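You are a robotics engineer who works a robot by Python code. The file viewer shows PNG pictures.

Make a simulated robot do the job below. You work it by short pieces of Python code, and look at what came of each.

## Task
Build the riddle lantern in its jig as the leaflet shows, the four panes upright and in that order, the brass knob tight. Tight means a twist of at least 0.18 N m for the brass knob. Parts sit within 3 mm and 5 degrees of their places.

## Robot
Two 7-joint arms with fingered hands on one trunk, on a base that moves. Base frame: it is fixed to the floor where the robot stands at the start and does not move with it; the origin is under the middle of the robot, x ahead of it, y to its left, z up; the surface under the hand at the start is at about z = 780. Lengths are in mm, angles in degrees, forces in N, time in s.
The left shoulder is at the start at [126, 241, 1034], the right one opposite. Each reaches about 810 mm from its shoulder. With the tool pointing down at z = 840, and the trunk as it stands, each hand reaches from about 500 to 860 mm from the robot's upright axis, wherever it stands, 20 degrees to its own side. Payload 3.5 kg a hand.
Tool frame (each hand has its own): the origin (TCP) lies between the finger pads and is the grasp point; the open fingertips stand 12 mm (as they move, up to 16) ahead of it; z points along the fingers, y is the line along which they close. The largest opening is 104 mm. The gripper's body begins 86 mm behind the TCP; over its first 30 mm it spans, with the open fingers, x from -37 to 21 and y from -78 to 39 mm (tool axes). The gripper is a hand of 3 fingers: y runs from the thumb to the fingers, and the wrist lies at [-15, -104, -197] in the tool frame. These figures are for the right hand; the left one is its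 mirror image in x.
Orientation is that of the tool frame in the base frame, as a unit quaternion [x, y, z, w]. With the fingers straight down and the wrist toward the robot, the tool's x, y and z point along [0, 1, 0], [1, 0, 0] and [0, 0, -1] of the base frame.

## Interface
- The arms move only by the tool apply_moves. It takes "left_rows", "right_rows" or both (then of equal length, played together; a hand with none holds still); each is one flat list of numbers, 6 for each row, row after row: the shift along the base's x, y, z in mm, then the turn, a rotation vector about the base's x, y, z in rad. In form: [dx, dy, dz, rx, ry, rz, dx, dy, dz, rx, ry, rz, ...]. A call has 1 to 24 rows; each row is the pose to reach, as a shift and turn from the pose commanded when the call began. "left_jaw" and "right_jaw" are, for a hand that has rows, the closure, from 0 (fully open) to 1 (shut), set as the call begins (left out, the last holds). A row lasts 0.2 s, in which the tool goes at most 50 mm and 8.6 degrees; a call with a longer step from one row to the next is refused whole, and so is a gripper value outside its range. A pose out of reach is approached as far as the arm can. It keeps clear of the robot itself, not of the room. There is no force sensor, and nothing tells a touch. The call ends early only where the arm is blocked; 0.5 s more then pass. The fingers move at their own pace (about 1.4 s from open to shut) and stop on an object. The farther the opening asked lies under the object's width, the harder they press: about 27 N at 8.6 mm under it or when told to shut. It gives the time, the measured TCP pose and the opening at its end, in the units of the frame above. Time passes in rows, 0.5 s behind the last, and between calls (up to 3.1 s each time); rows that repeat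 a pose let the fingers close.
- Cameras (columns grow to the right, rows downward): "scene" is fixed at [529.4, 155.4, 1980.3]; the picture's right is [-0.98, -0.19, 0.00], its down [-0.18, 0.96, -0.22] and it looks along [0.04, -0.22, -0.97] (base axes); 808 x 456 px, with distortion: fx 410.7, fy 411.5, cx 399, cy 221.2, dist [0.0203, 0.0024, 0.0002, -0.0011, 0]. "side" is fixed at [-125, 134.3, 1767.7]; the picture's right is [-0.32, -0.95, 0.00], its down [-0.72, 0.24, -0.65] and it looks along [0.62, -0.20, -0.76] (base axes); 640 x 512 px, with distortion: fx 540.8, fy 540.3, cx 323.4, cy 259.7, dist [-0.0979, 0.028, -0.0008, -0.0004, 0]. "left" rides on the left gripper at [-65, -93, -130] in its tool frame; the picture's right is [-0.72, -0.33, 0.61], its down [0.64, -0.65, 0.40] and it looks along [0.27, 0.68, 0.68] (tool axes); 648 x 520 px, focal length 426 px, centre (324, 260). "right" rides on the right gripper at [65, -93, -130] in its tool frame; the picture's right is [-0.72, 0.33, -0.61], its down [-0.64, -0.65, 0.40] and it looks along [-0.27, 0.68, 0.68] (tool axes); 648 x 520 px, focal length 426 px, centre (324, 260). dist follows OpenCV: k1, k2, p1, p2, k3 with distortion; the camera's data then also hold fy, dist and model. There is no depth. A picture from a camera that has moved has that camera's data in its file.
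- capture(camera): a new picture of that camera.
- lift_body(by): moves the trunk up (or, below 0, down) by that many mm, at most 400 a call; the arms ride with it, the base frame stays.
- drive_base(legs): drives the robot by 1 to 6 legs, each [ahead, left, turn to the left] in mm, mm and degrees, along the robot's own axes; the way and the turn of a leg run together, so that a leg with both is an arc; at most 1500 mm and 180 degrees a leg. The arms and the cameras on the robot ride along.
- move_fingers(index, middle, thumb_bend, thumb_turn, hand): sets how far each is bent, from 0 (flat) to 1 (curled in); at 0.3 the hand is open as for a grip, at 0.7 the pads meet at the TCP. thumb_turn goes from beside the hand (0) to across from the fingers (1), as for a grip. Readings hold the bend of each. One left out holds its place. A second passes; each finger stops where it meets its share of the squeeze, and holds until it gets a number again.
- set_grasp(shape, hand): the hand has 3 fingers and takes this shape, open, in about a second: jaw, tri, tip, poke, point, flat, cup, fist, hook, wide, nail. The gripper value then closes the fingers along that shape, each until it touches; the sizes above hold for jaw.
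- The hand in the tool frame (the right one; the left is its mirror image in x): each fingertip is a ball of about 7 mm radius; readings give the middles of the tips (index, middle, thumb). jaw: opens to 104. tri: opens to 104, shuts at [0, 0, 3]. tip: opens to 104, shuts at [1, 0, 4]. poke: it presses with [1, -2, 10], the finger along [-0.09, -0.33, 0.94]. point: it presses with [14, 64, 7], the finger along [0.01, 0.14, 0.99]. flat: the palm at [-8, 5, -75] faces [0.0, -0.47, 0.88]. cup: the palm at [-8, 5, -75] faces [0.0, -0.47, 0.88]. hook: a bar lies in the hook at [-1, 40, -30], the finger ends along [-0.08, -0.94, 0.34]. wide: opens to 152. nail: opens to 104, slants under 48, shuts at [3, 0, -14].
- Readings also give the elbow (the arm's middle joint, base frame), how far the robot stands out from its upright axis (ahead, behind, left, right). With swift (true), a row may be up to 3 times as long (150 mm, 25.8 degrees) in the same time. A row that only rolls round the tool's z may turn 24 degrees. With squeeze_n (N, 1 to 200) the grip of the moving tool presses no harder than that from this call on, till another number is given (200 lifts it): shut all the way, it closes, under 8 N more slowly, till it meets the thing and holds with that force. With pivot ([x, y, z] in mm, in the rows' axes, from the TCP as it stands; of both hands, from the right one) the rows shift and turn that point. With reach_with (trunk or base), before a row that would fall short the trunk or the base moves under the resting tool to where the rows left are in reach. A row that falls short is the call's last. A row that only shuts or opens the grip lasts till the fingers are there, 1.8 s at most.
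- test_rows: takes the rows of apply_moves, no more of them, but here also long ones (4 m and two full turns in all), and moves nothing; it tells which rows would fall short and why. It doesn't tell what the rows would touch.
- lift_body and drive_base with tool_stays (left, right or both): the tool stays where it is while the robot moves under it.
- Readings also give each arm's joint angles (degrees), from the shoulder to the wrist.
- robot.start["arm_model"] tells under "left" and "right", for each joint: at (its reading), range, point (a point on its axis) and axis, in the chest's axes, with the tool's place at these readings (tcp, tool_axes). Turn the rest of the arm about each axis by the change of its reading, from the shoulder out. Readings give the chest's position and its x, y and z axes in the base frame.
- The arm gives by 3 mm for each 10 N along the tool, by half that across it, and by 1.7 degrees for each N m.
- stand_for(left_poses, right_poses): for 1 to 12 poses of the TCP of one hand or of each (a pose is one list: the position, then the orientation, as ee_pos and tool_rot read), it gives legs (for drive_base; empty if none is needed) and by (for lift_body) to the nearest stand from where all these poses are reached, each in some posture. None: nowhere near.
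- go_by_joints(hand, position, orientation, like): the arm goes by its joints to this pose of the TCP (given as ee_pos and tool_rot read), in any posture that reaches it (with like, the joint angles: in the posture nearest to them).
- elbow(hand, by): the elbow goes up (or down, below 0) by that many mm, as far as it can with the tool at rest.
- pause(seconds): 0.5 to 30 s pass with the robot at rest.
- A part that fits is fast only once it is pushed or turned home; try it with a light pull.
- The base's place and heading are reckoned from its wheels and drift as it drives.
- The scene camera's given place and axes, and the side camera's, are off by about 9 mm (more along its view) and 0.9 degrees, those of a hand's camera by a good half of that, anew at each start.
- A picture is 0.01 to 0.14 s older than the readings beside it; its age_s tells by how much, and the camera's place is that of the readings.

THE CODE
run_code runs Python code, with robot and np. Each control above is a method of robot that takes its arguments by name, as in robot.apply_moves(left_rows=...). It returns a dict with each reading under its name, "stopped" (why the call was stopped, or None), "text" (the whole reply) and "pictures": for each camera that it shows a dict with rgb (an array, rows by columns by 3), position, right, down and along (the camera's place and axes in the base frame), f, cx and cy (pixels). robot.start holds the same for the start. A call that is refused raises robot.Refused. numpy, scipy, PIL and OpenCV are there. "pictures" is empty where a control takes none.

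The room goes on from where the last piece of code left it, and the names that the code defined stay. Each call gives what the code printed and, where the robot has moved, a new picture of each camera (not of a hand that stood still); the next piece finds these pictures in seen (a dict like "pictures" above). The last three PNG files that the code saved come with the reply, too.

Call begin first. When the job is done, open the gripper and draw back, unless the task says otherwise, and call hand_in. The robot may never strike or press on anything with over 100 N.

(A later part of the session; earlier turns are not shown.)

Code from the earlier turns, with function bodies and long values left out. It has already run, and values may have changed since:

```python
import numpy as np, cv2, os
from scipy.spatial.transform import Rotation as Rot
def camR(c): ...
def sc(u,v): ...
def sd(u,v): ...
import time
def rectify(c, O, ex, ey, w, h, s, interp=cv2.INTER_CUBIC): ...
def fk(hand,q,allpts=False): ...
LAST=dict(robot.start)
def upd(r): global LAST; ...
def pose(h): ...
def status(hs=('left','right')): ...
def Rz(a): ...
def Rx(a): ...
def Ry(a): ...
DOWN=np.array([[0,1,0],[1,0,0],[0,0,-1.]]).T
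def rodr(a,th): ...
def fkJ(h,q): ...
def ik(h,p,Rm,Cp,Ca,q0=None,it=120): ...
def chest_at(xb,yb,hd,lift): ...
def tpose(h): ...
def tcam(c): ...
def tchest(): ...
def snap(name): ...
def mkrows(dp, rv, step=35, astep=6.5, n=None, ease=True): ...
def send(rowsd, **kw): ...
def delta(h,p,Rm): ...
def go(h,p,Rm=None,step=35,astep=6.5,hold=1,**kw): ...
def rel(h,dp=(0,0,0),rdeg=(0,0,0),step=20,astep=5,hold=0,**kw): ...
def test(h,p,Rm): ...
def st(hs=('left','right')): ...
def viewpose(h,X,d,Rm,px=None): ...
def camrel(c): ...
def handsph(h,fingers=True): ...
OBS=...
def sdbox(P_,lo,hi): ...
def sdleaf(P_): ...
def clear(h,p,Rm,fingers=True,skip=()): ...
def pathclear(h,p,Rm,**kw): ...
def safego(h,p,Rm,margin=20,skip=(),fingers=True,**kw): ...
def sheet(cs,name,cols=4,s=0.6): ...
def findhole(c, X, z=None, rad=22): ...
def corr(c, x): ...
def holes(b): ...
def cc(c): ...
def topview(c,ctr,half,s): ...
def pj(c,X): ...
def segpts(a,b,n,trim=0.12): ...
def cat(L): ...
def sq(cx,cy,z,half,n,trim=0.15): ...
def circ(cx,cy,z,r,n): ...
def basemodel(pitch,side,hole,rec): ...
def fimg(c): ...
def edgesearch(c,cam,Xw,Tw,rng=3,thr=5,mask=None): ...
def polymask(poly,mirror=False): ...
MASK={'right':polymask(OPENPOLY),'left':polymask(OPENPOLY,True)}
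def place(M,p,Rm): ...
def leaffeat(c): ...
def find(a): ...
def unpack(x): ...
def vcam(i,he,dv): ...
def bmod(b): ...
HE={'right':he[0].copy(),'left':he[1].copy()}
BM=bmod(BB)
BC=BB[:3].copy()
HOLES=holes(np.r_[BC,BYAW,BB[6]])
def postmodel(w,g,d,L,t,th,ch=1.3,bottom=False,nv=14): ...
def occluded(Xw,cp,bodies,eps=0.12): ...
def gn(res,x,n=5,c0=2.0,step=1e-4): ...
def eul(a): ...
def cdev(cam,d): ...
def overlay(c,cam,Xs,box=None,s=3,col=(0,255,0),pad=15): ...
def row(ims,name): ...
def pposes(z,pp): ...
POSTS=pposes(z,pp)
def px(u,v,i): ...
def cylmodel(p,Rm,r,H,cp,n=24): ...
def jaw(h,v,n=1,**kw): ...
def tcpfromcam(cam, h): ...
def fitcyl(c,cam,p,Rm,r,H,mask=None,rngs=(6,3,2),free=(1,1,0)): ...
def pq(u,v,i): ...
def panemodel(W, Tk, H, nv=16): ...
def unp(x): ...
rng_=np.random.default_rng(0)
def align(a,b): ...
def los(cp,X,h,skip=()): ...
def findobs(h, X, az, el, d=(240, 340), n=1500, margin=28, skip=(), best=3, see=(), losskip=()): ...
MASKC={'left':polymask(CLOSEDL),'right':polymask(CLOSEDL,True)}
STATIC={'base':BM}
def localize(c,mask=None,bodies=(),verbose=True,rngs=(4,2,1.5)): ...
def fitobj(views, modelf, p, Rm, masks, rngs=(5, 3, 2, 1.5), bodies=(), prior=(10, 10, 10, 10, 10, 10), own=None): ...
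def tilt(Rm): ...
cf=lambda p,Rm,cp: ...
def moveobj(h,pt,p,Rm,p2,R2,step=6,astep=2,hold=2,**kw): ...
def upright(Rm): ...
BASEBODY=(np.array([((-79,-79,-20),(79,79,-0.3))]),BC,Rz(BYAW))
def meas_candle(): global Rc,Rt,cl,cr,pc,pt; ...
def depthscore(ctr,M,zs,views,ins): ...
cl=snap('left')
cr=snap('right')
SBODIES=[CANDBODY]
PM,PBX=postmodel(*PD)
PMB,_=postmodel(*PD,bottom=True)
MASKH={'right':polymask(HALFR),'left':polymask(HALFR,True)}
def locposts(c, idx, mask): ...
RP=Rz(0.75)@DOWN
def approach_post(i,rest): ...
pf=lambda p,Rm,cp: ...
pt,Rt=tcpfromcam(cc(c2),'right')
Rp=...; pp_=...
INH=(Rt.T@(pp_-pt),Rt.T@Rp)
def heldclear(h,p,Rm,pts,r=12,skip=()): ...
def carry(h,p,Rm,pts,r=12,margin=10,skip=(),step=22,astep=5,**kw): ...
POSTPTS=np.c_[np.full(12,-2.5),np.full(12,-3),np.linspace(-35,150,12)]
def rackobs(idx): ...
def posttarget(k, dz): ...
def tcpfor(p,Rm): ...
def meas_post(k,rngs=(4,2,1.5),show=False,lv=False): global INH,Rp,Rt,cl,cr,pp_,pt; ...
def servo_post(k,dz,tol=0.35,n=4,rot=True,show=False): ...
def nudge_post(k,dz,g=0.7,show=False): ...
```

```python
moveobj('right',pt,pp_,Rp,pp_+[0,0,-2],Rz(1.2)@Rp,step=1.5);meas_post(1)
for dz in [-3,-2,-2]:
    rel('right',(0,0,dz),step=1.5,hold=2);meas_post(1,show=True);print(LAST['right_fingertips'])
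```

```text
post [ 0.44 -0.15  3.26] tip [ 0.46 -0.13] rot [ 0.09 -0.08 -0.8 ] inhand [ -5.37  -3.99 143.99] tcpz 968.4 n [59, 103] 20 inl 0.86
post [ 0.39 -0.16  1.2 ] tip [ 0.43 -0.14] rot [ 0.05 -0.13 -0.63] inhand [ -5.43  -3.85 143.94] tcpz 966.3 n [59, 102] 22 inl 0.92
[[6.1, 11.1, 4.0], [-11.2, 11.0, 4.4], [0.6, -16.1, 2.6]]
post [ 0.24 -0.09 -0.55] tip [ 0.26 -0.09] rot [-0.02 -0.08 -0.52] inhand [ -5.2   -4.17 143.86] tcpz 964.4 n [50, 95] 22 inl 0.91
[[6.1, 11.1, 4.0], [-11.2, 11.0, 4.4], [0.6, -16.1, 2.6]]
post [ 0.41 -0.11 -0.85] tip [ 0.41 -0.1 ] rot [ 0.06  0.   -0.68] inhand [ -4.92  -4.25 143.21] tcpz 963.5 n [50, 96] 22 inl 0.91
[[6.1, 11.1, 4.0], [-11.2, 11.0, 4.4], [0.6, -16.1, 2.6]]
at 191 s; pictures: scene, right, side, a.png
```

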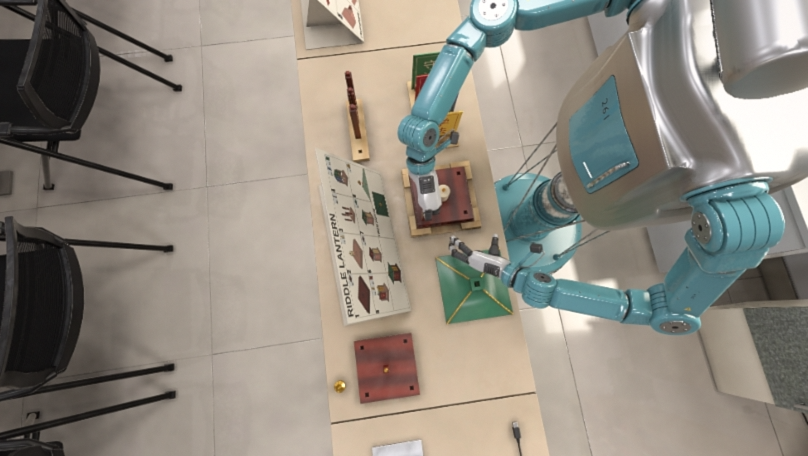

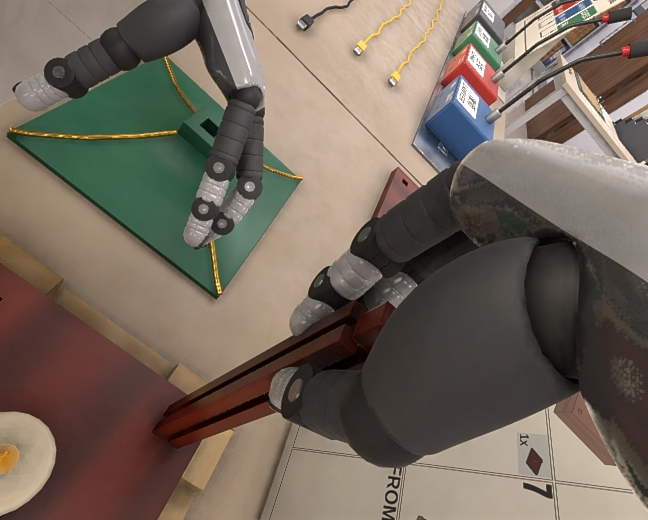

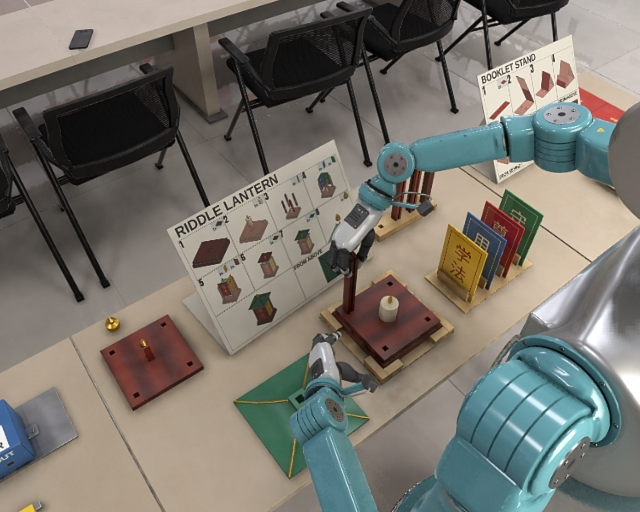

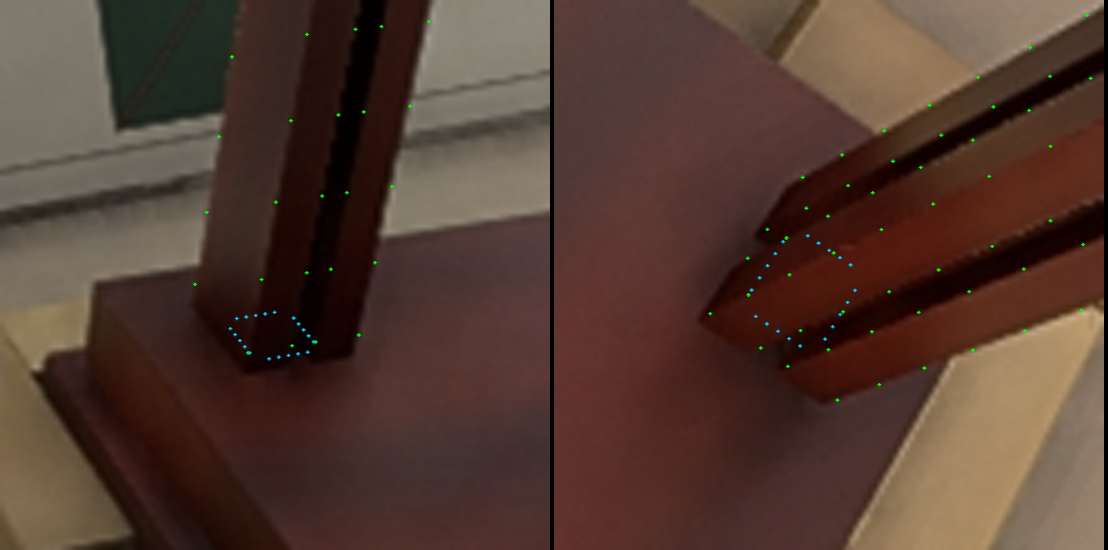

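```python
rel('right',(0,0,-3.5),step=1.5,hold=2);meas_post(1)
rel('right',(0,0,5),step=1.5,hold=1);meas_post(1)
rel('right',(0,0,2.5),step=1,hold=1);meas_post(1,show=True)
```

```text
post [ 0.33 -0.05 -0.52] tip [ 0.32 -0.05] rot [-0.01  0.06 -0.83] inhand [ -4.62  -4.56 142.39] tcpz 963.0 n [50, 96] 22 inl 0.91
post [ 0.36 -0.12 -0.77] tip [ 0.48 -0.11] rot [ 0.05 -0.47 -0.76] inhand [ -6.11  -4.42 142.38] tcpz 962.8 n [50, 92] 21 inl 0.93
post [-0.03 -0.21  1.46] tip [-0.01 -0.16] rot [ 0.22 -0.09 -0.99] inhand [ -5.45  -3.57 143.39] tcpz 966.0 n [59, 104] 21 inl 0.90
at 194 s; pictures: scene, side, a.png
```

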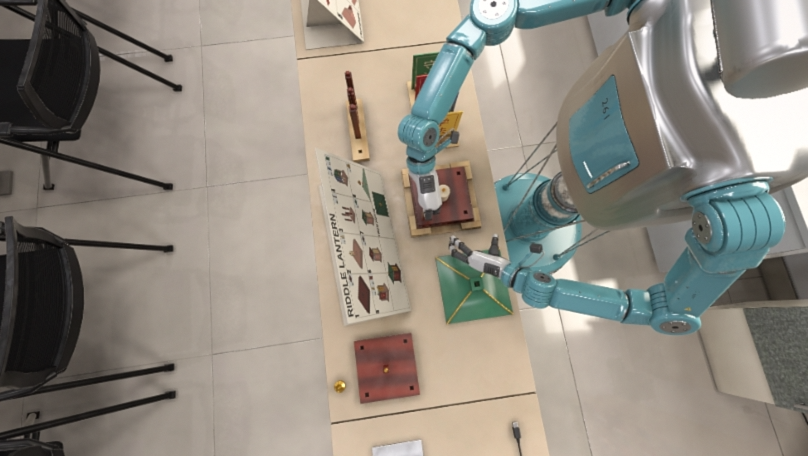

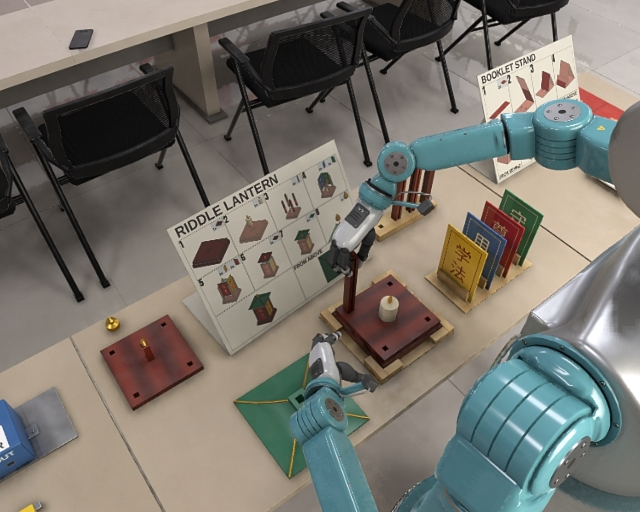

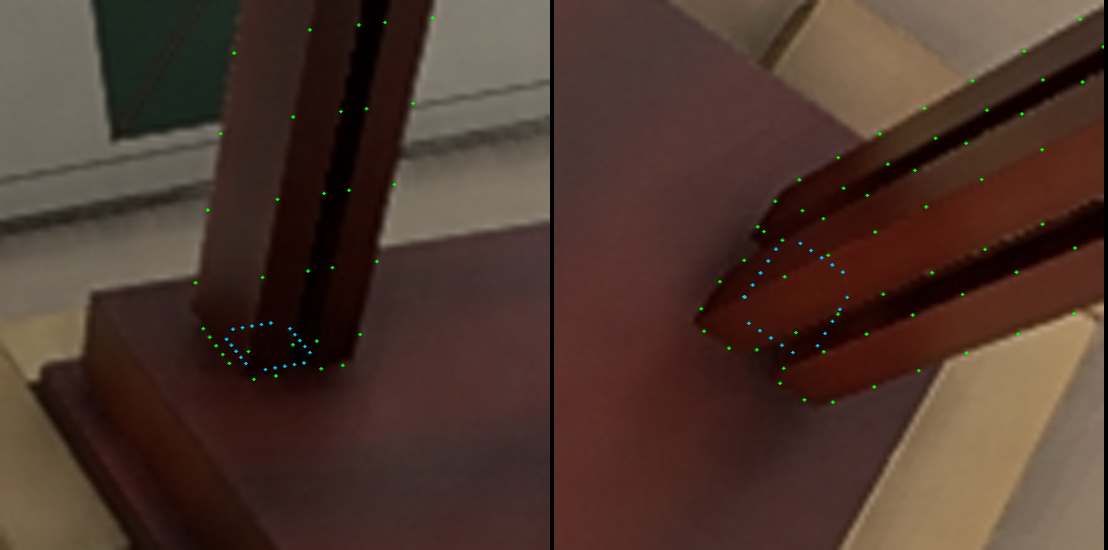

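```python
def seat_and_release(k):
    moveobj('right',pt,pp_,Rp,np.r_[HOLES[k][:2],BC[2]-3],posttarget(k,0)[1],step=1.5);meas_post(k)
    rel('right',(0,0,1.5),step=1.5)
    jaw('right',0.62,n=3,squeeze_n=6)
    rel('right',(0,0,12),step=6);rel('right',(0,0,65),step=15,hold=1)
INST={}
def check_post(k):
    cl=snap('left');cr=snap('right');tp,tR=posttarget(k,0);body=(PBX*[1.15,1.15,1],tp,tR)
    localize(cl,MASK['left'],bodies=[body]);localize(cr,MASKH['right'],bodies=[body])
    p,Rm=fitobj([cl,cr],lambda p,Rm,cp:place(PM,p,Rm),tp,tR,[MASK['left'],MASKH['right']],rngs=(4,2,1.5),own=PBX,bodies=SBODIES)
    print('installed',k,p-tp,np.degrees(Rot.from_matrix(Rm@tR.T).as_rotvec()))
    INST[k]=(p,Rm);SBODIES.append((PBX,tp,tR));OBS['ip%d'%k]=(tuple(tp-[9,9,0]),tuple(tp+[9,9,185]))
seat_and_release(1);check_post(1)
```

```text
post [-0.11 -0.03 -0.61] tip [-0.23 -0.07] rot [-0.16  0.47  0.72] inhand [ -4.05  -3.68 143.24] tcpz 963.7 n [50, 94] 23 inl 0.93
right gap 39.3 tips [[5.8, 27.1, 4.3], [-10.6, 26.3, 3.9], [-0.2, -28.5, 3.2]] bend [0.55, 0.55, 0.56, 1.0]
 loc left n 101 inl 101 dev [-0.67 -0.12 -0.59] [-0.03  0.01 -0.02]
 loc right n 19 inl 19 dev [-1.57 -0.91 -1.33] [ 0.02  0.01 -0.01]
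 fit n [np.int64(59), np.int64(130)] inl 175 sd [0.05 0.06 0.14 0.03 0.03 0.21]
installed 1 [-0.77  0.44 -2.39] [-0.01  0.03  0.87]
at 200 s; pictures: scene, right, side
```

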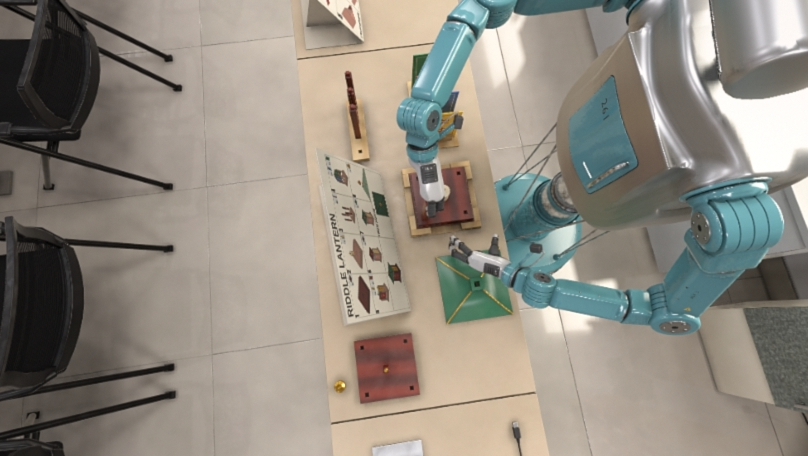

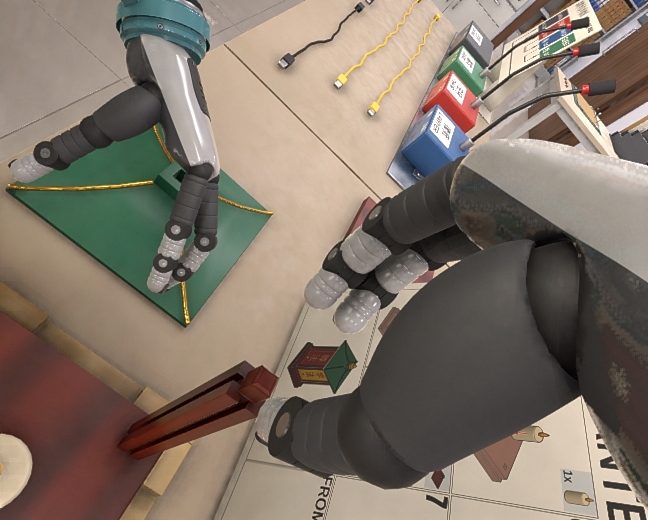

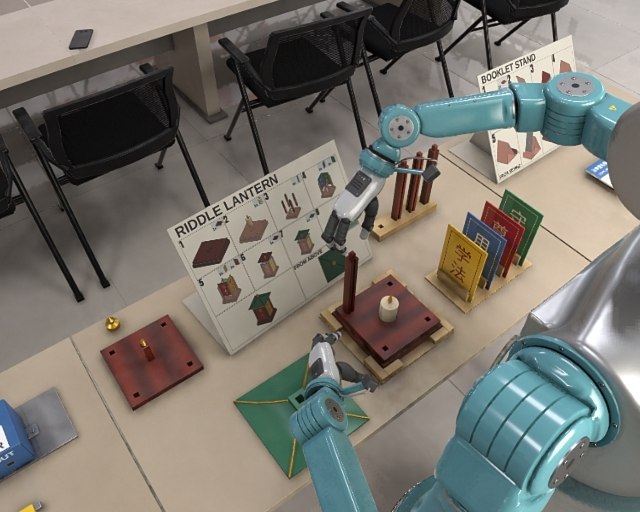

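```python
def to_rack():
    p,Rm=tpose('right')
    return safego('right',[p[0],p[1],1075],Rm,fingers=True,margin=10) and safego('right',[480,-480,1090],Rz(35)@DOWN)
def pick_post(i,rest):
    global INH,pp_,Rp
    approach_post(i,rest)
    jaw('right',1.0,n=6,squeeze_n=6);jaw('right',1.0,n=4,squeeze_n=16)
    rel('right',(0,0,20),step=3,hold=1);rel('right',(0,0,30),step=10,hold=1);c2=snap('right')
    c2['fit']=corr(c2,HE['right']);pt,Rt=tcpfromcam(cc(c2),'right')
    pp_,Rp=fitobj([c2],pf,pt+Rt@[-2.5,-2,144],Rt@RP.T@POSTS[i][1],[MASKC['right']],rngs=(8,6,4,3,2,1.5),own=PBX,prior=(3,3,1,3,3,3))
    INH=(Rt.T@(pp_-pt),Rt.T@Rp);print(INH[0],Rot.from_matrix(Rp).as_euler('xyz',degrees=True))
    rackobs([j for j in rest if j!=i])
    row([overlay(c2,cc(c2),[pf(pp_,Rp,0)[0][fitobj.E[0][2]]],box=(120,260,420,480),s=2.5)],'a.png')
if to_rack(): pick_post(1,[1,2,3])
```

```text
every row is in reach
right fingertips at the last pose, as now bent (base frame): [[769.0, -336.0, 941.0], [774.0, -352.0, 941.0], [719.0, -360.0, 942.0]]
 locposts n 233 inl 215 dev [-1.44  0.29  0.  ] [-0.01 -0.12 -0.01]
above [-2.69 -0.04 70.75]
 locposts n 167 inl 158 dev [ 0.67  0.08 -0.25] [ 0.02 -0.07  0.02]
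at [ 0.23 -0.23  1.09] [-0.23 -0.24  0.06]
right gap 12.1 tips [[5.8, 9.7, 3.3], [-10.2, 13.2, 3.2], [-0.4, -15.5, 2.7]] bend [0.67, 0.66, 0.64, 1.0]
right gap 10.8 tips [[5.8, 9.7, 3.3], [-11.4, 11.2, 4.1], [-0.2, -13.7, 2.5]] bend [0.68, 0.67, 0.65, 1.0]
 fit n [np.int64(79)] inl 74 sd [0.12 0.1  0.36 0.06 0.08 0.25]
[ -0.92  -1.97 144.86] [  -0.62   -0.38 -173.61]
at 214 s; pictures: scene, right, side, a.png
```

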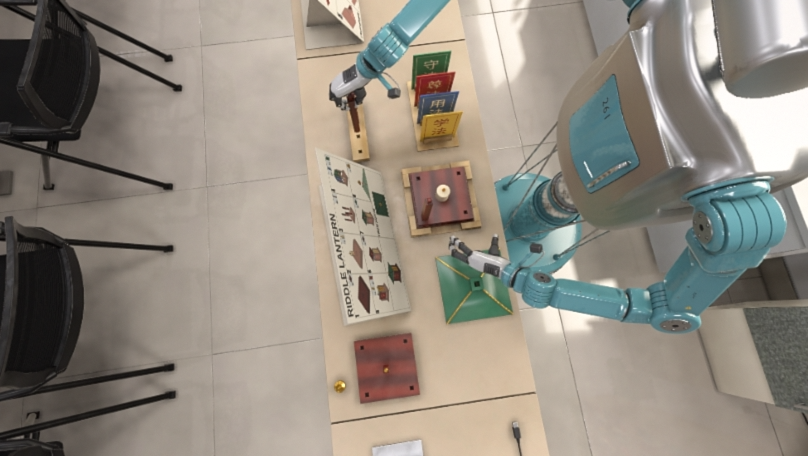

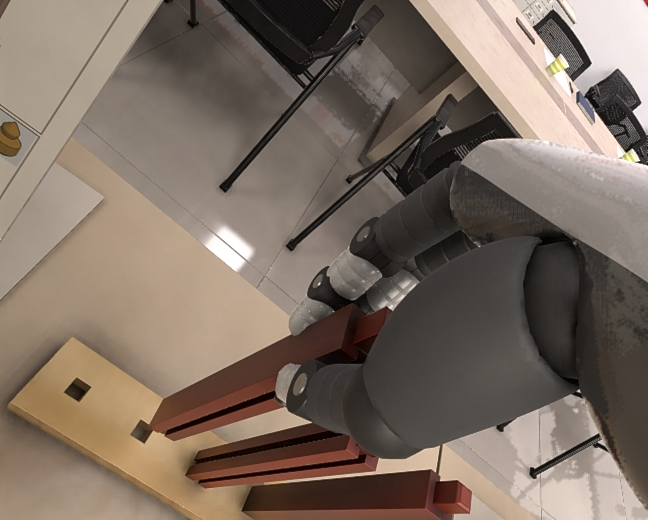

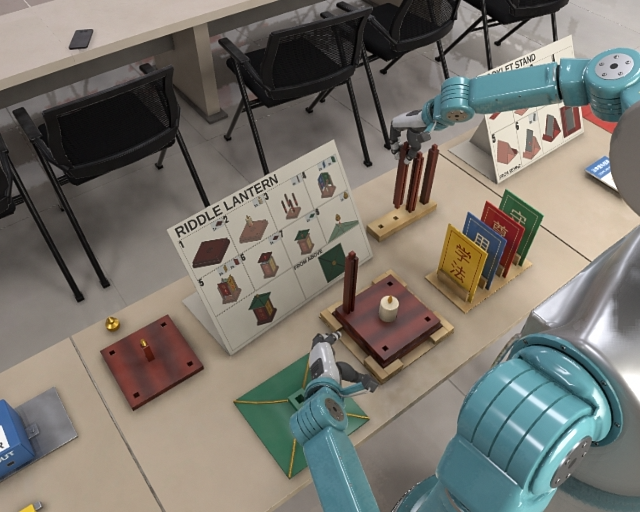

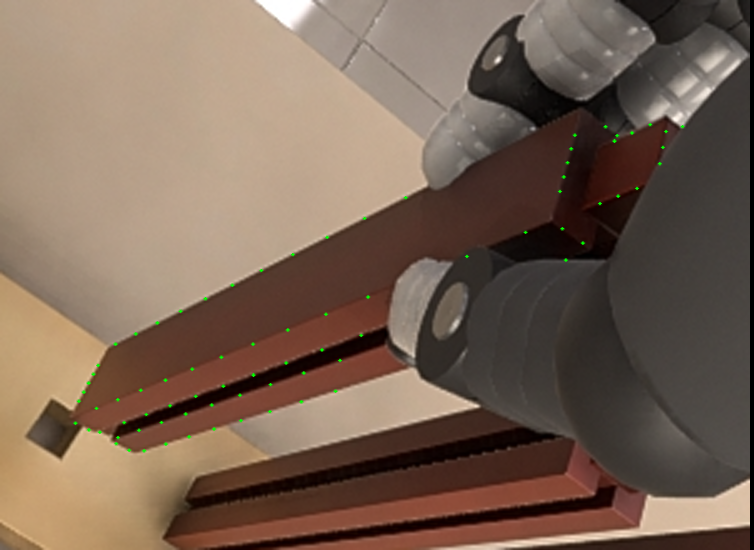

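```python
pT,RT=tcpfor(*posttarget(0,40));print(pT,Rot.from_matrix(RT@DOWN.T).as_euler('xyz',degrees=True))
ok=carry('right',[495,-565,1030],RP,POSTPTS) and carry('right',[465,-460,1075],Rz(45)@DOWN,POSTPTS) and carry('right',[320,-420,1075],RT,POSTPTS) and carry('right',pT+[0,0,30],RT,POSTPTS) and carry('right',pT,RT,POSTPTS,hold=2)
st(['right'])
if ok:
    meas_post(0,(6,4,2,1.5),True,True);servo_post(0,20,tol=0.8,n=2,show=True)
```

```text
[ 310.64 -290.84 1005.83] [-0.78 -0.58 85.04]
right T [ 309.54 -290.72 1005.5 ] rpy [-0.74 -0.37 85.54] gap 10.2 q [99.2, 17.3, -116.6, 105.6, 84.8, -27.3, 4.7] elb [ 275.75 -647.89 1323.2 ]
 loc left n 100 inl 100 dev [-0.76 -0.12 -0.54] [-0.03  0.02 -0.02]
 loc right n 36 inl 32 dev [ 0.97 -0.95 -0.21] [ 0.01 -0.02  0.09]
post [-1.42 -3.17 38.43] tip [-1.39 -3.34] rot [-0.72 -0.11 -0.95] inhand [ -0.78  -4.   143.82] tcpz 1003.2 n [10, 69] 35 inl 0.87
post [-0.51 -1.13 21.04] tip [-0.67 -1.26] rot [-0.54  0.63 -0.06] inhand [  0.15  -5.3  145.08] tcpz 987.2 n [17, 70] 34 inl 0.84
post [-0.58 -1.03 19.72] tip [-0.7  -1.21] rot [-0.75  0.51 -0.17] inhand [  1.    -6.3  145.78] tcpz 986.6 n [13, 79] 25 inl 0.83
at 225 s; pictures: scene, right, side, a.png
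```

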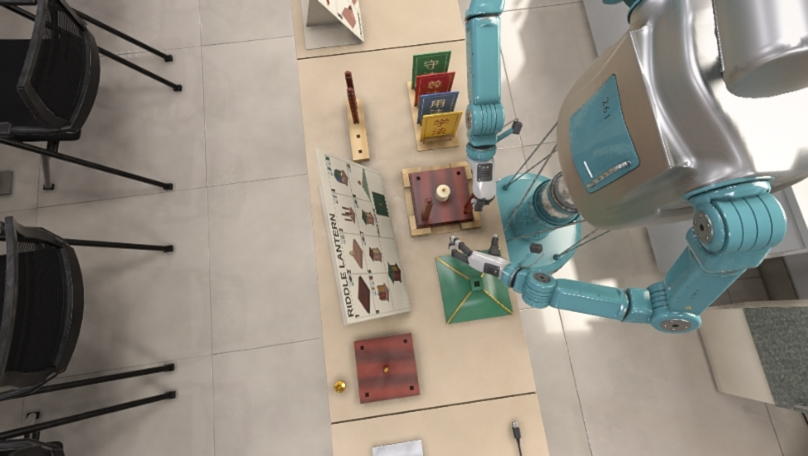

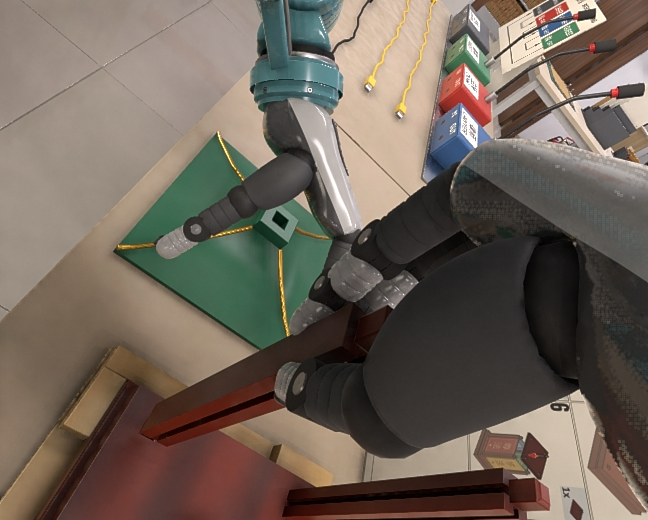

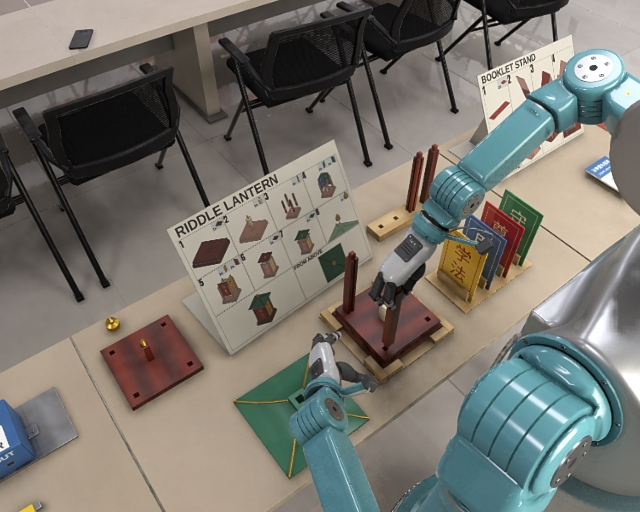

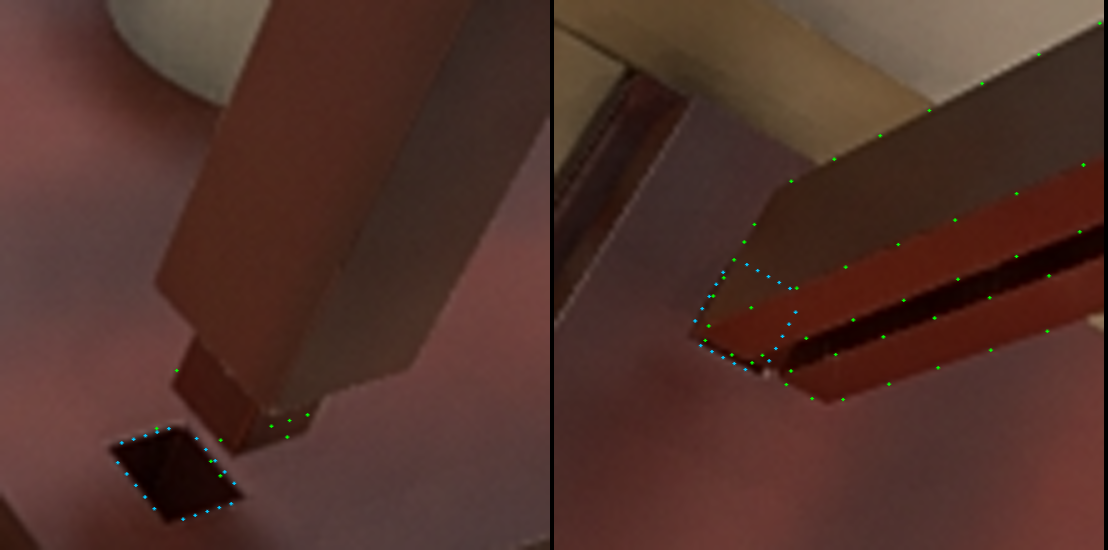

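```python
def gradimg(c):
    if '_g' not in c:
        f=cv2.GaussianBlur(c['rgb'].astype(np.float32),(0,0),1.0);c['_g']=np.dstack([cv2.Sobel(f,cv2.CV_32F,1,0)/8,cv2.Sobel(f,cv2.CV_32F,0,1)/8])
    return c['_g']
def edgescore(c,cam,Xw,Tw,sat=5):
    uv=pj(cam,Xw);t=pj(cam,Xw+Tw*.5)-uv;t/=np.linalg.norm(t,axis=1)[:,None]+1e-9
    G=gradimg(c);u=np.clip(np.round(uv[:,0]).astype(int),0,G.shape[1]-1);v=np.clip(np.round(uv[:,1]).astype(int),0,G.shape[0]-1);g=G[v,u]
    gn_=np.linalg.norm(-g[:,:3]*t[:,1:2]+g[:,3:]*t[:,0:1],axis=1);gt=np.linalg.norm(g[:,:3]*t[:,0:1]+g[:,3:]*t[:,1:2],axis=1)
    return np.tanh(np.maximum(gn_-1.5*gt,0)/sat).sum()
def visible(c,cam,Xw,mask,bodies):
    uv=pj(cam,Xw);ok=(uv[:,0]>5)&(uv[:,0]<642)&(uv[:,1]>5)&(uv[:,1]<514)&((Xw-cam['position'])@cam['along']>30)
    if mask is not None: ok&=~mask[np.clip(uv[:,1].astype(int),0,519),np.clip(uv[:,0].astype(int),0,647)]
    return ok&~occluded(Xw,cam['position'],bodies)
def coarse(views,masks,M,bx,p,Rm,pivot,sig,n=1500,bodies=()):
    # random search; sig: shift (3) and turn about the pivot (3, deg)
    Xw,Tw=place(M,p,Rm);vis=[visible(c,cc(c),Xw,m,list(bodies)+[(bx,p,Rm)]) for c,m in zip(views,masks)]
    def po(x): dR=Rot.from_rotvec(np.radians(x[3:])).as_matrix();return pivot+dR@(p-pivot)+x[:3],dR@Rm
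    def sc_(x):
        Xw,Tw=place(M,*po(x));return sum(edgescore(c,cc(c),Xw[v],Tw[v])/max(v.sum(),30) for c,v in zip(views,vis))
    sig=np.array(sig,float);Xs=np.vstack([np.zeros(6),rng_.normal(size=(n,6))*sig]);ss=np.array([sc_(x) for x in Xs])
    for f in (0.35,0.15):
        top=Xs[np.argsort(-ss)[:10]];X2=np.repeat(top,n//30,0);X2=X2+rng_.normal(size=X2.shape)*sig*f
        Xs=np.vstack([Xs,X2]);ss=np.r_[ss,[sc_(x) for x in X2]]
    x=Xs[np.argmax(ss)];print(' coarse',x,'score %.2f from %.2f'%(ss.max(),ss[0]));return po(x)
def coarse_post():
    global INH
    cl=snap('left');cr=snap('right');localize(cl,MASK['left'],verbose=False);localize(cr,MASKC['right'],verbose=False)
    pt,Rt=tcpfromcam(cc(cr),'right')
    p,Rm=coarse([cl,cr],[MASK['left'],MASKC['right']],PMB,PBX,pt+Rt@INH[0],Rt@INH[1],pt,(1,1,2,1.5,1.5,2),bodies=SBODIES+[BASEBODY])
    INH=(Rt.T@(p-pt),Rt.T@Rm)
coarse_post();meas_post(0,(3,2,1.5),True,True)
```

```text
coarse [-1.36 -1.39  3.03 -0.14 -0.27  0.04] score 1.31 from 0.93
 loc left n 94 inl 92 dev [-0.76 -0.19 -0.5 ] [-0.02  0.02 -0.02]
 loc right n 28 inl 27 dev [ 1.49 -1.5  -0.78] [-0.01 -0.01  0.06]
post [-1.44 -2.61 23.64] tip [-1.48 -2.75] rot [-0.56  0.18  0.22] inhand [  1.11  -6.38 145.37] tcpz 990.1 n [48, 79] 25 inl 0.87
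at 225 s; pictures: a.png
```

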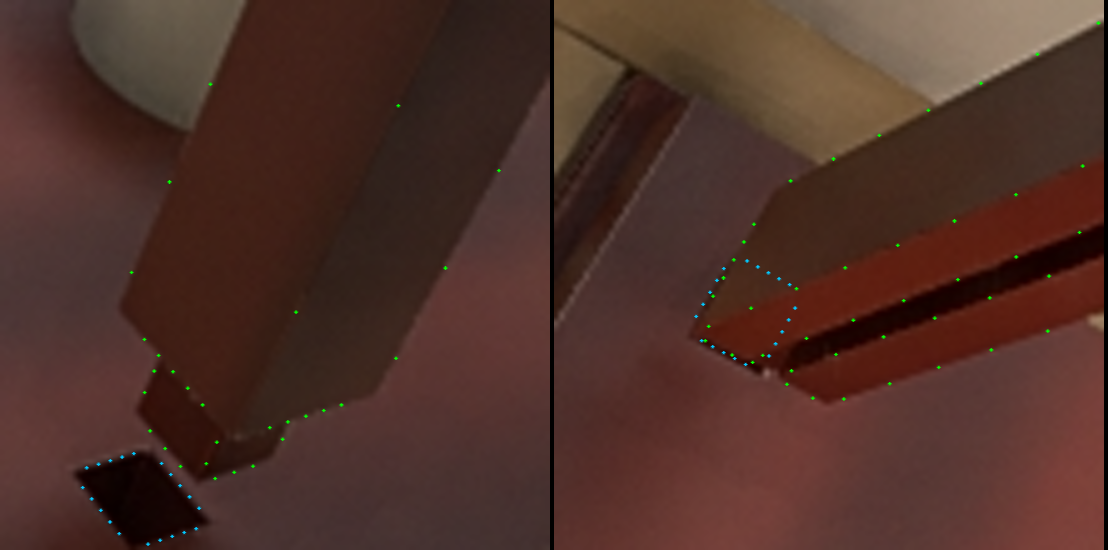

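```python
print(tpose('right')[0])
STATIC['p1']=place(PM,HOLES[1]+[0.1,0,0],Rz(0.4)@posttarget(1,0)[1])
SPD=np.array([1.6,1.6,1.6,.12,.12,.12])
meas_post(0,(3,2,1.5),False,True)
tp,tR=posttarget(0,18);moveobj('right',pt,pp_,Rp,tp,tR,step=3);meas_post(0,(4,2,1.5),True)
```

```text
[ 309.45 -289.1   987.3 ]
 loc left n 161 inl 158 dev [-0.85 -0.14 -0.43] [-0.02  0.03 -0.  ]
 loc right n 75 inl 54 dev [-0.92  1.17 -0.32] [ 0.61 -0.08  0.4 ]
post [-0.83 -1.42 19.68] tip [-0.97 -1.7 ] rot [-1.15  0.58  0.24] inhand [  0.89  -6.14 147.29] tcpz 988.1 n [13, 81] 91 inl 0.82
post [-1.35 -0.38 20.77] tip [-1.43 -0.23] rot [ 0.61  0.33 -0.3 ] inhand [  1.31  -6.67 145.09] tcpz 987.0 n [30, 82] 117 inl 0.82
at 225 s; pictures: scene, side, a.png
```

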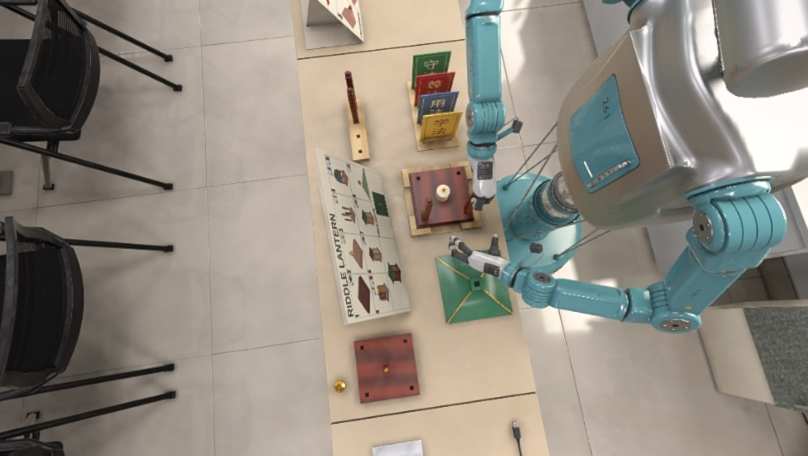

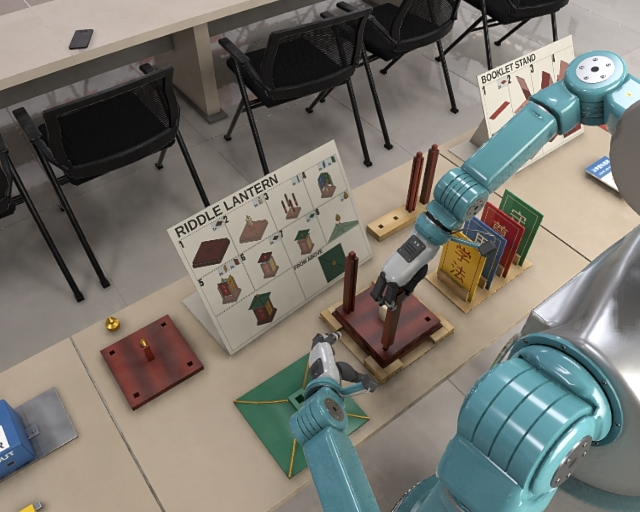

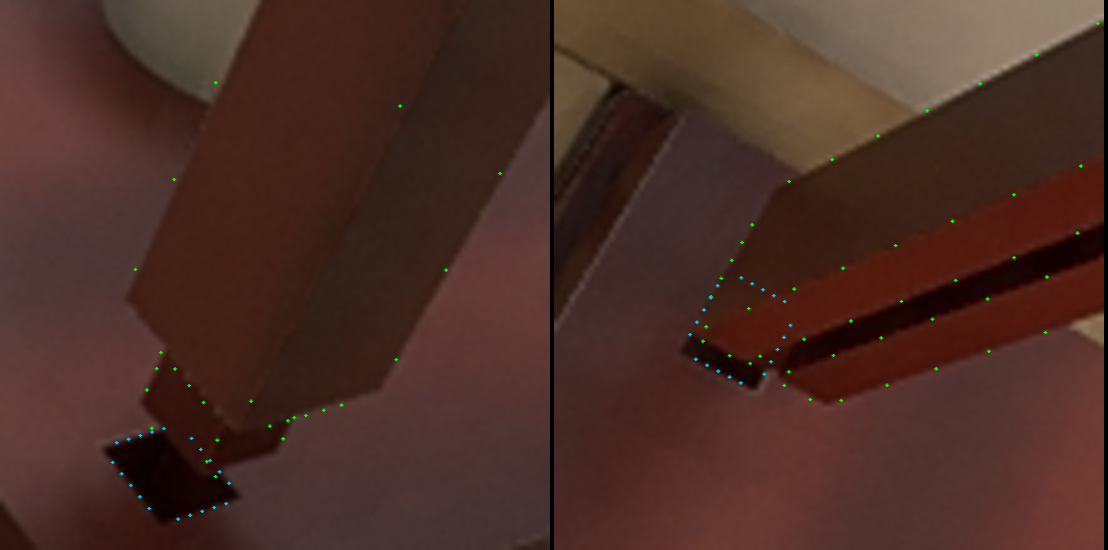

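```python
def localize(c,mask=None,bodies=(),verbose=True,rngs=(2,1.5,1.2),sig=1.8,n=400):
    h=c['name'];cam0=corr(c,HE[h]);Xw,Tw=cat(list(STATIC.values()))
    if mask is None: mask=MASK[h]
    v=visible(c,cam0,Xw,mask,list(SBODIES)+list(bodies));Xw=Xw[v];Tw=Tw[v]
    def sc_(t): return edgescore(c,dict(cam0,position=cam0['position']+t),Xw,Tw)-0.15*(t@t)/sig**2*3
    Ts=np.vstack([np.zeros(3),rng_.normal(size=(n,3))*sig]);ss=np.array([sc_(t) for t in Ts])
    T2=np.repeat(Ts[np.argsort(-ss)[:5]],30,0)+rng_.normal(size=(150,3))*sig*.25;Ts=np.vstack([Ts,T2]);ss=np.r_[ss,[sc_(t) for t in T2]]
    d=np.r_[camR(cam0)@Ts[np.argmax(ss)],0,0,0]
    for rng in rngs:
        q,n_,ok=edgesearch(c,cdev(cam0,d),Xw,Tw,rng=rng,mask=mask)
        d,sd_,r0=gn(lambda d:np.r_[((pj(cdev(cam0,d),Xw[ok])-q[ok])*n_[ok]).sum(1)/0.4,1.5*d/SPD],d,3,c0=1.5)
    c['fit']=cdev(cam0,d);c['locpts']=Xw[ok]
    if verbose:print(' loc',h,'n',ok.sum(),'of',len(ok),'inl',(np.abs(r0[:-6])<1.5).sum(),'dev',c['fit']['position']-cam0['position'],d[3:])
    return c['fit']
SPD=np.array([1.4,1.4,1.4,.09,.09,.09])
def measure(h,M,bx,masks,sig=(.7,.7,1.2,.8,.8,1),rngs=(2,1.5,1.2),lv=False,sel=None,bodies=(),n=900):
    # pose of the part held by hand h, from both hand cameras
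    global INH,pt,Rt,cl,cr
    cl=snap('left');cr=snap('right');co=cl if h=='left' else cr;views=[cl,cr]
    p0,R0_=tcpfromcam(corr(co,HE[h]),h);body=(bx+np.array([[-2,-2,-2],[2,2,2]]),p0+R0_@INH[0],R0_@INH[1])
    for c,m in zip(views,masks): localize(c,m,bodies=[body],verbose=lv)
    pt,Rt=tcpfromcam(cc(co),h);allb=SBODIES+[BASEBODY]+list(bodies)
    import io,contextlib
    with contextlib.redirect_stdout(io.StringIO()):
        pa,Ra=coarse(views,masks,M,bx,pt+Rt@INH[0],Rt@INH[1],pt,sig,n=n,bodies=allb)
    x=np.zeros(18);cams0=[cc(c) for c in views];XS,TS=cat(list(STATIC.values()))
    po=lambda x:(pa+x[:3],Rot.from_rotvec(np.radians(x[3:6])).as_matrix()@Ra)
    nom=[corr(c,HE[c['name']]) for c in views]
    d0=[np.r_[camR(b)@(a['position']-b['position']),np.degrees(Rot.from_matrix(camR(a)@camR(b).T).as_rotvec())] for a,b in zip(cams0,nom)]
    cms=lambda x:[cdev(cams0[0],x[6:12]),cdev(cams0[1],x[12:])]
    for rng in rngs:
        Xw,Tw=place(M,*po(x));E=[];ES=[]
        for j,(c,cam,m) in enumerate(zip(views,cms(x),masks)):
            q,n_,ok=edgesearch(c,cam,Xw,Tw,rng=rng,mask=m,thr=3.5);ok&=visible(c,cam,Xw,m,allb+[(bx,*po(x))])
            if sel is not None and sel[j] is not None: ok&=sel[j]
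            E.append((q,n_,ok))
            q,n_,ok=edgesearch(c,cam,XS,TS,rng=1.2,mask=m);ok&=visible(c,cam,XS,m,SBODIES+[(bx+np.array([[-1,-1,-1],[1,1,1]]),*po(x))]);ES.append((q,n_,ok))
        def res(x):
            Xw=place(M,*po(x))[0];cams=cms(x)
            return np.concatenate([((pj(cam,Xw[ok])-q[ok])*n_[ok]).sum(1)/0.4 for cam,(q,n_,ok) in zip(cams,E)]+[((pj(cam,XS[ok])-q[ok])*n_[ok]).sum(1)/0.4 for cam,(q,n_,ok) in zip(cams,ES)]+[1.5*(x[6:12]+d0[0])/SPD,1.5*(x[12:]+d0[1])/SPD,x[:6]/5])
        x,sd_,r0=gn(res,x,3,c0=1.5)
    p,Rm=po(x);cl['fit'],cr['fit']=cms(x);pt,Rt=tcpfromcam(cc(co),h);INH=(Rt.T@(p-pt),Rt.T@Rm)
    measure.E=E;measure.ES=ES;measure.XS=XS;measure.info='n %s %s inl %.2f sd %s'%([int(e[2].sum()) for e in E],[int(e[2].sum()) for e in ES],(np.abs(r0)<1.5).mean(),sd_[:3])
    return p,Rm
def meas_post(k,rngs=None,show=False,lv=False,big=False):
    global pp_,Rp
    pp_,Rp=measure('right',PMB,PBX,[MASK['left'],MASKC['right']],lv=lv,sel=[PMB[0][:,2]<125,None],**({'sig':(1,1,2,1.5,1.5,2),'n':2000} if big else {}))
    tp,tR=posttarget(k,0)
    print('post',pp_-tp,'tip',(pp_-14*Rp[:,2]-tp)[:2],'rot',np.degrees(Rot.from_matrix(Rp@tR.T).as_rotvec()),'inhand',INH[0],'tcpz %.1f'%pt[2],measure.info)
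    if show:
        Xw=place(PMB,pp_,Rp)[0];hp=BM[0][20*k:20*k+20];ims=[]
        for c,e in zip((cl,cr),measure.E):
            u,v=pj(cc(c),pp_+[0,0,5])[0].astype(int);ims.append(overlay(c,cc(c),[Xw[e[2]],hp],box=(max(0,u-55),max(0,v-55),u+55,v+55),s=4))
        row(ims,'a.png')
t0=time.time();meas_post(0,show=True,lv=True,big=True);print(time.time()-t0)
row([overlay(cr,cc(cr),[measure.XS[measure.ES[1][2]]],box=(0,330,600,520),s=2.2)],'b.png')
```

```text
loc left n 153 of 156 inl 150 dev [-0.66 -0.08 -0.51] [-0.01  0.02 -0.01]
 loc right n 109 of 113 inl 97 dev [ 1.33 -0.59  1.16] [0.01 0.19 0.07]
post [-1.46 -0.41 21.5 ] tip [-1.41 -0.16] rot [ 1.   -0.19 -0.1 ] inhand [  1.38  -6.7  144.09] tcpz 986.7 n [46, 78] [161, 115] inl 0.93 sd [0.06 0.07 0.12]
5.117827892303467
at 225 s; pictures: a.png, b.png
```

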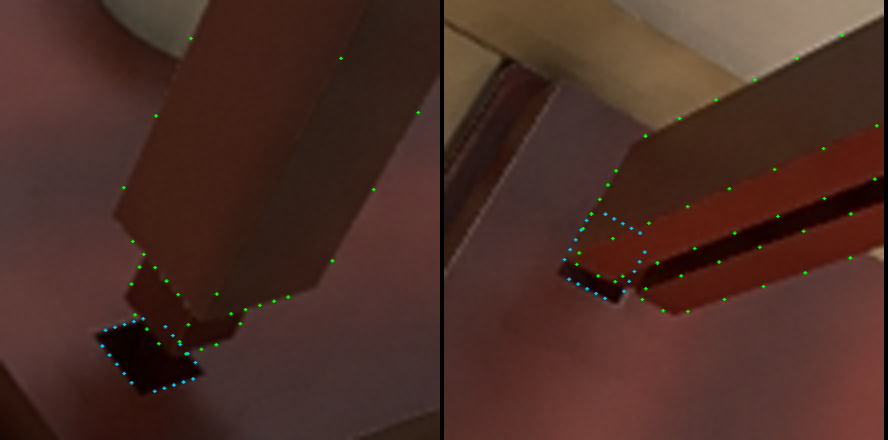

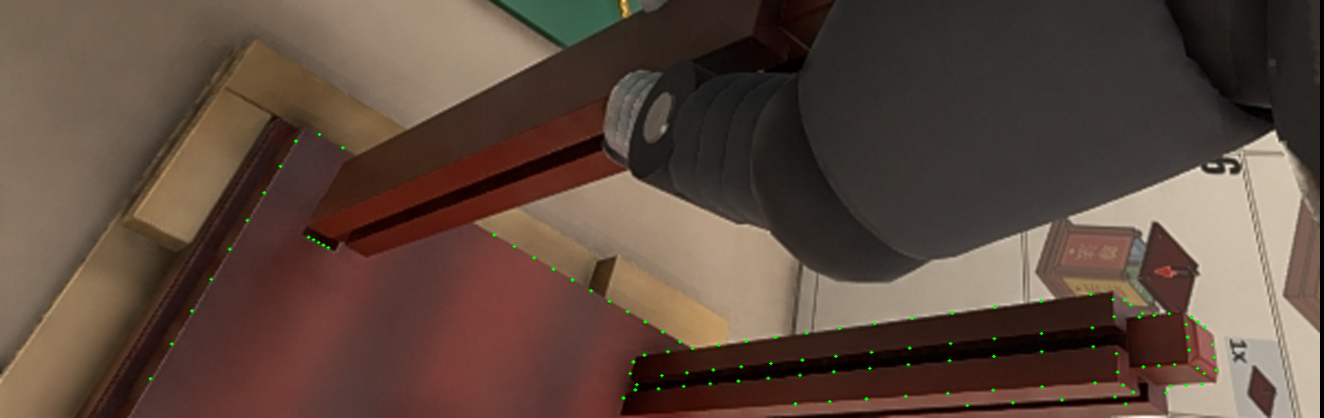

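```python
def insert_post(k):
    tp,tR=posttarget(k,17.5);moveobj('right',pt,pp_,Rp,tp,tR,step=3,hold=3);meas_post(k)
    for i in range(4):
        e=(pp_-14*Rp[:,2]-tp)[:2]
        if np.abs(e).max()<0.9: break
        nudge_post(k,17,g=0.8)
    else: return False
    nudge_post(k,11,g=0.8,show=True)
    if pp_[2]-BC[2]>11.8:
        z0=pp_[2];e=(pp_-14*Rp[:,2]-tp)[:2];rel('right',(-.7*e[0],-.7*e[1],-2.5),step=1.5,hold=2);meas_post(k,show=True)
        if pp_[2]-BC[2]>11.8: print('stuck?');return False
    tp,tR=posttarget(k,4);moveobj('right',pt,pp_,Rp,np.r_[pp_[:2],tp[2]],tR,step=1.5);meas_post(k,show=True)
    return pp_[2]-BC[2]<6.5
if insert_post(0):
    seat_and_release(0)
```

```text
post [ 0.29  0.18 17.2 ] tip [0.28 0.2 ] rot [ 0.05  0.01 -0.05] inhand [  1.36  -6.67 144.  ] tcpz 982.3 n [48, 77] [159, 108] inl 0.93 sd [0.07 0.07 0.12]
post [-0.19  0.3  11.39] tip [-0.19  0.32] rot [ 0.08  0.   -0.1 ] inhand [  1.27  -6.55 144.14] tcpz 976.6 n [44, 77] [148, 104] inl 0.93 sd [0.07 0.09 0.15]
post [-0.01  0.32  3.75] tip [0.   0.34] rot [ 0.07 -0.07 -0.4 ] inhand [  1.27  -6.62 143.96] tcpz 968.8 n [37, 76] [149, 101] inl 0.93 sd [0.07 0.1  0.15]
post [-0.13 -0.08 -0.02] tip [-0.15 -0.14] rot [-0.22  0.04  0.37] inhand [  1.48  -6.87 143.63] tcpz 964.7 n [28, 77] [149, 96] inl 0.96 sd [0.07 0.1  0.21]
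right gap 38.2 tips [[5.9, 26.2, 4.1], [-11.3, 25.9, 3.9], [0.0, -28.0, 3.1]] bend [0.55, 0.55, 0.56, 1.0]
at 236 s; pictures: scene, right, side, a.png
```

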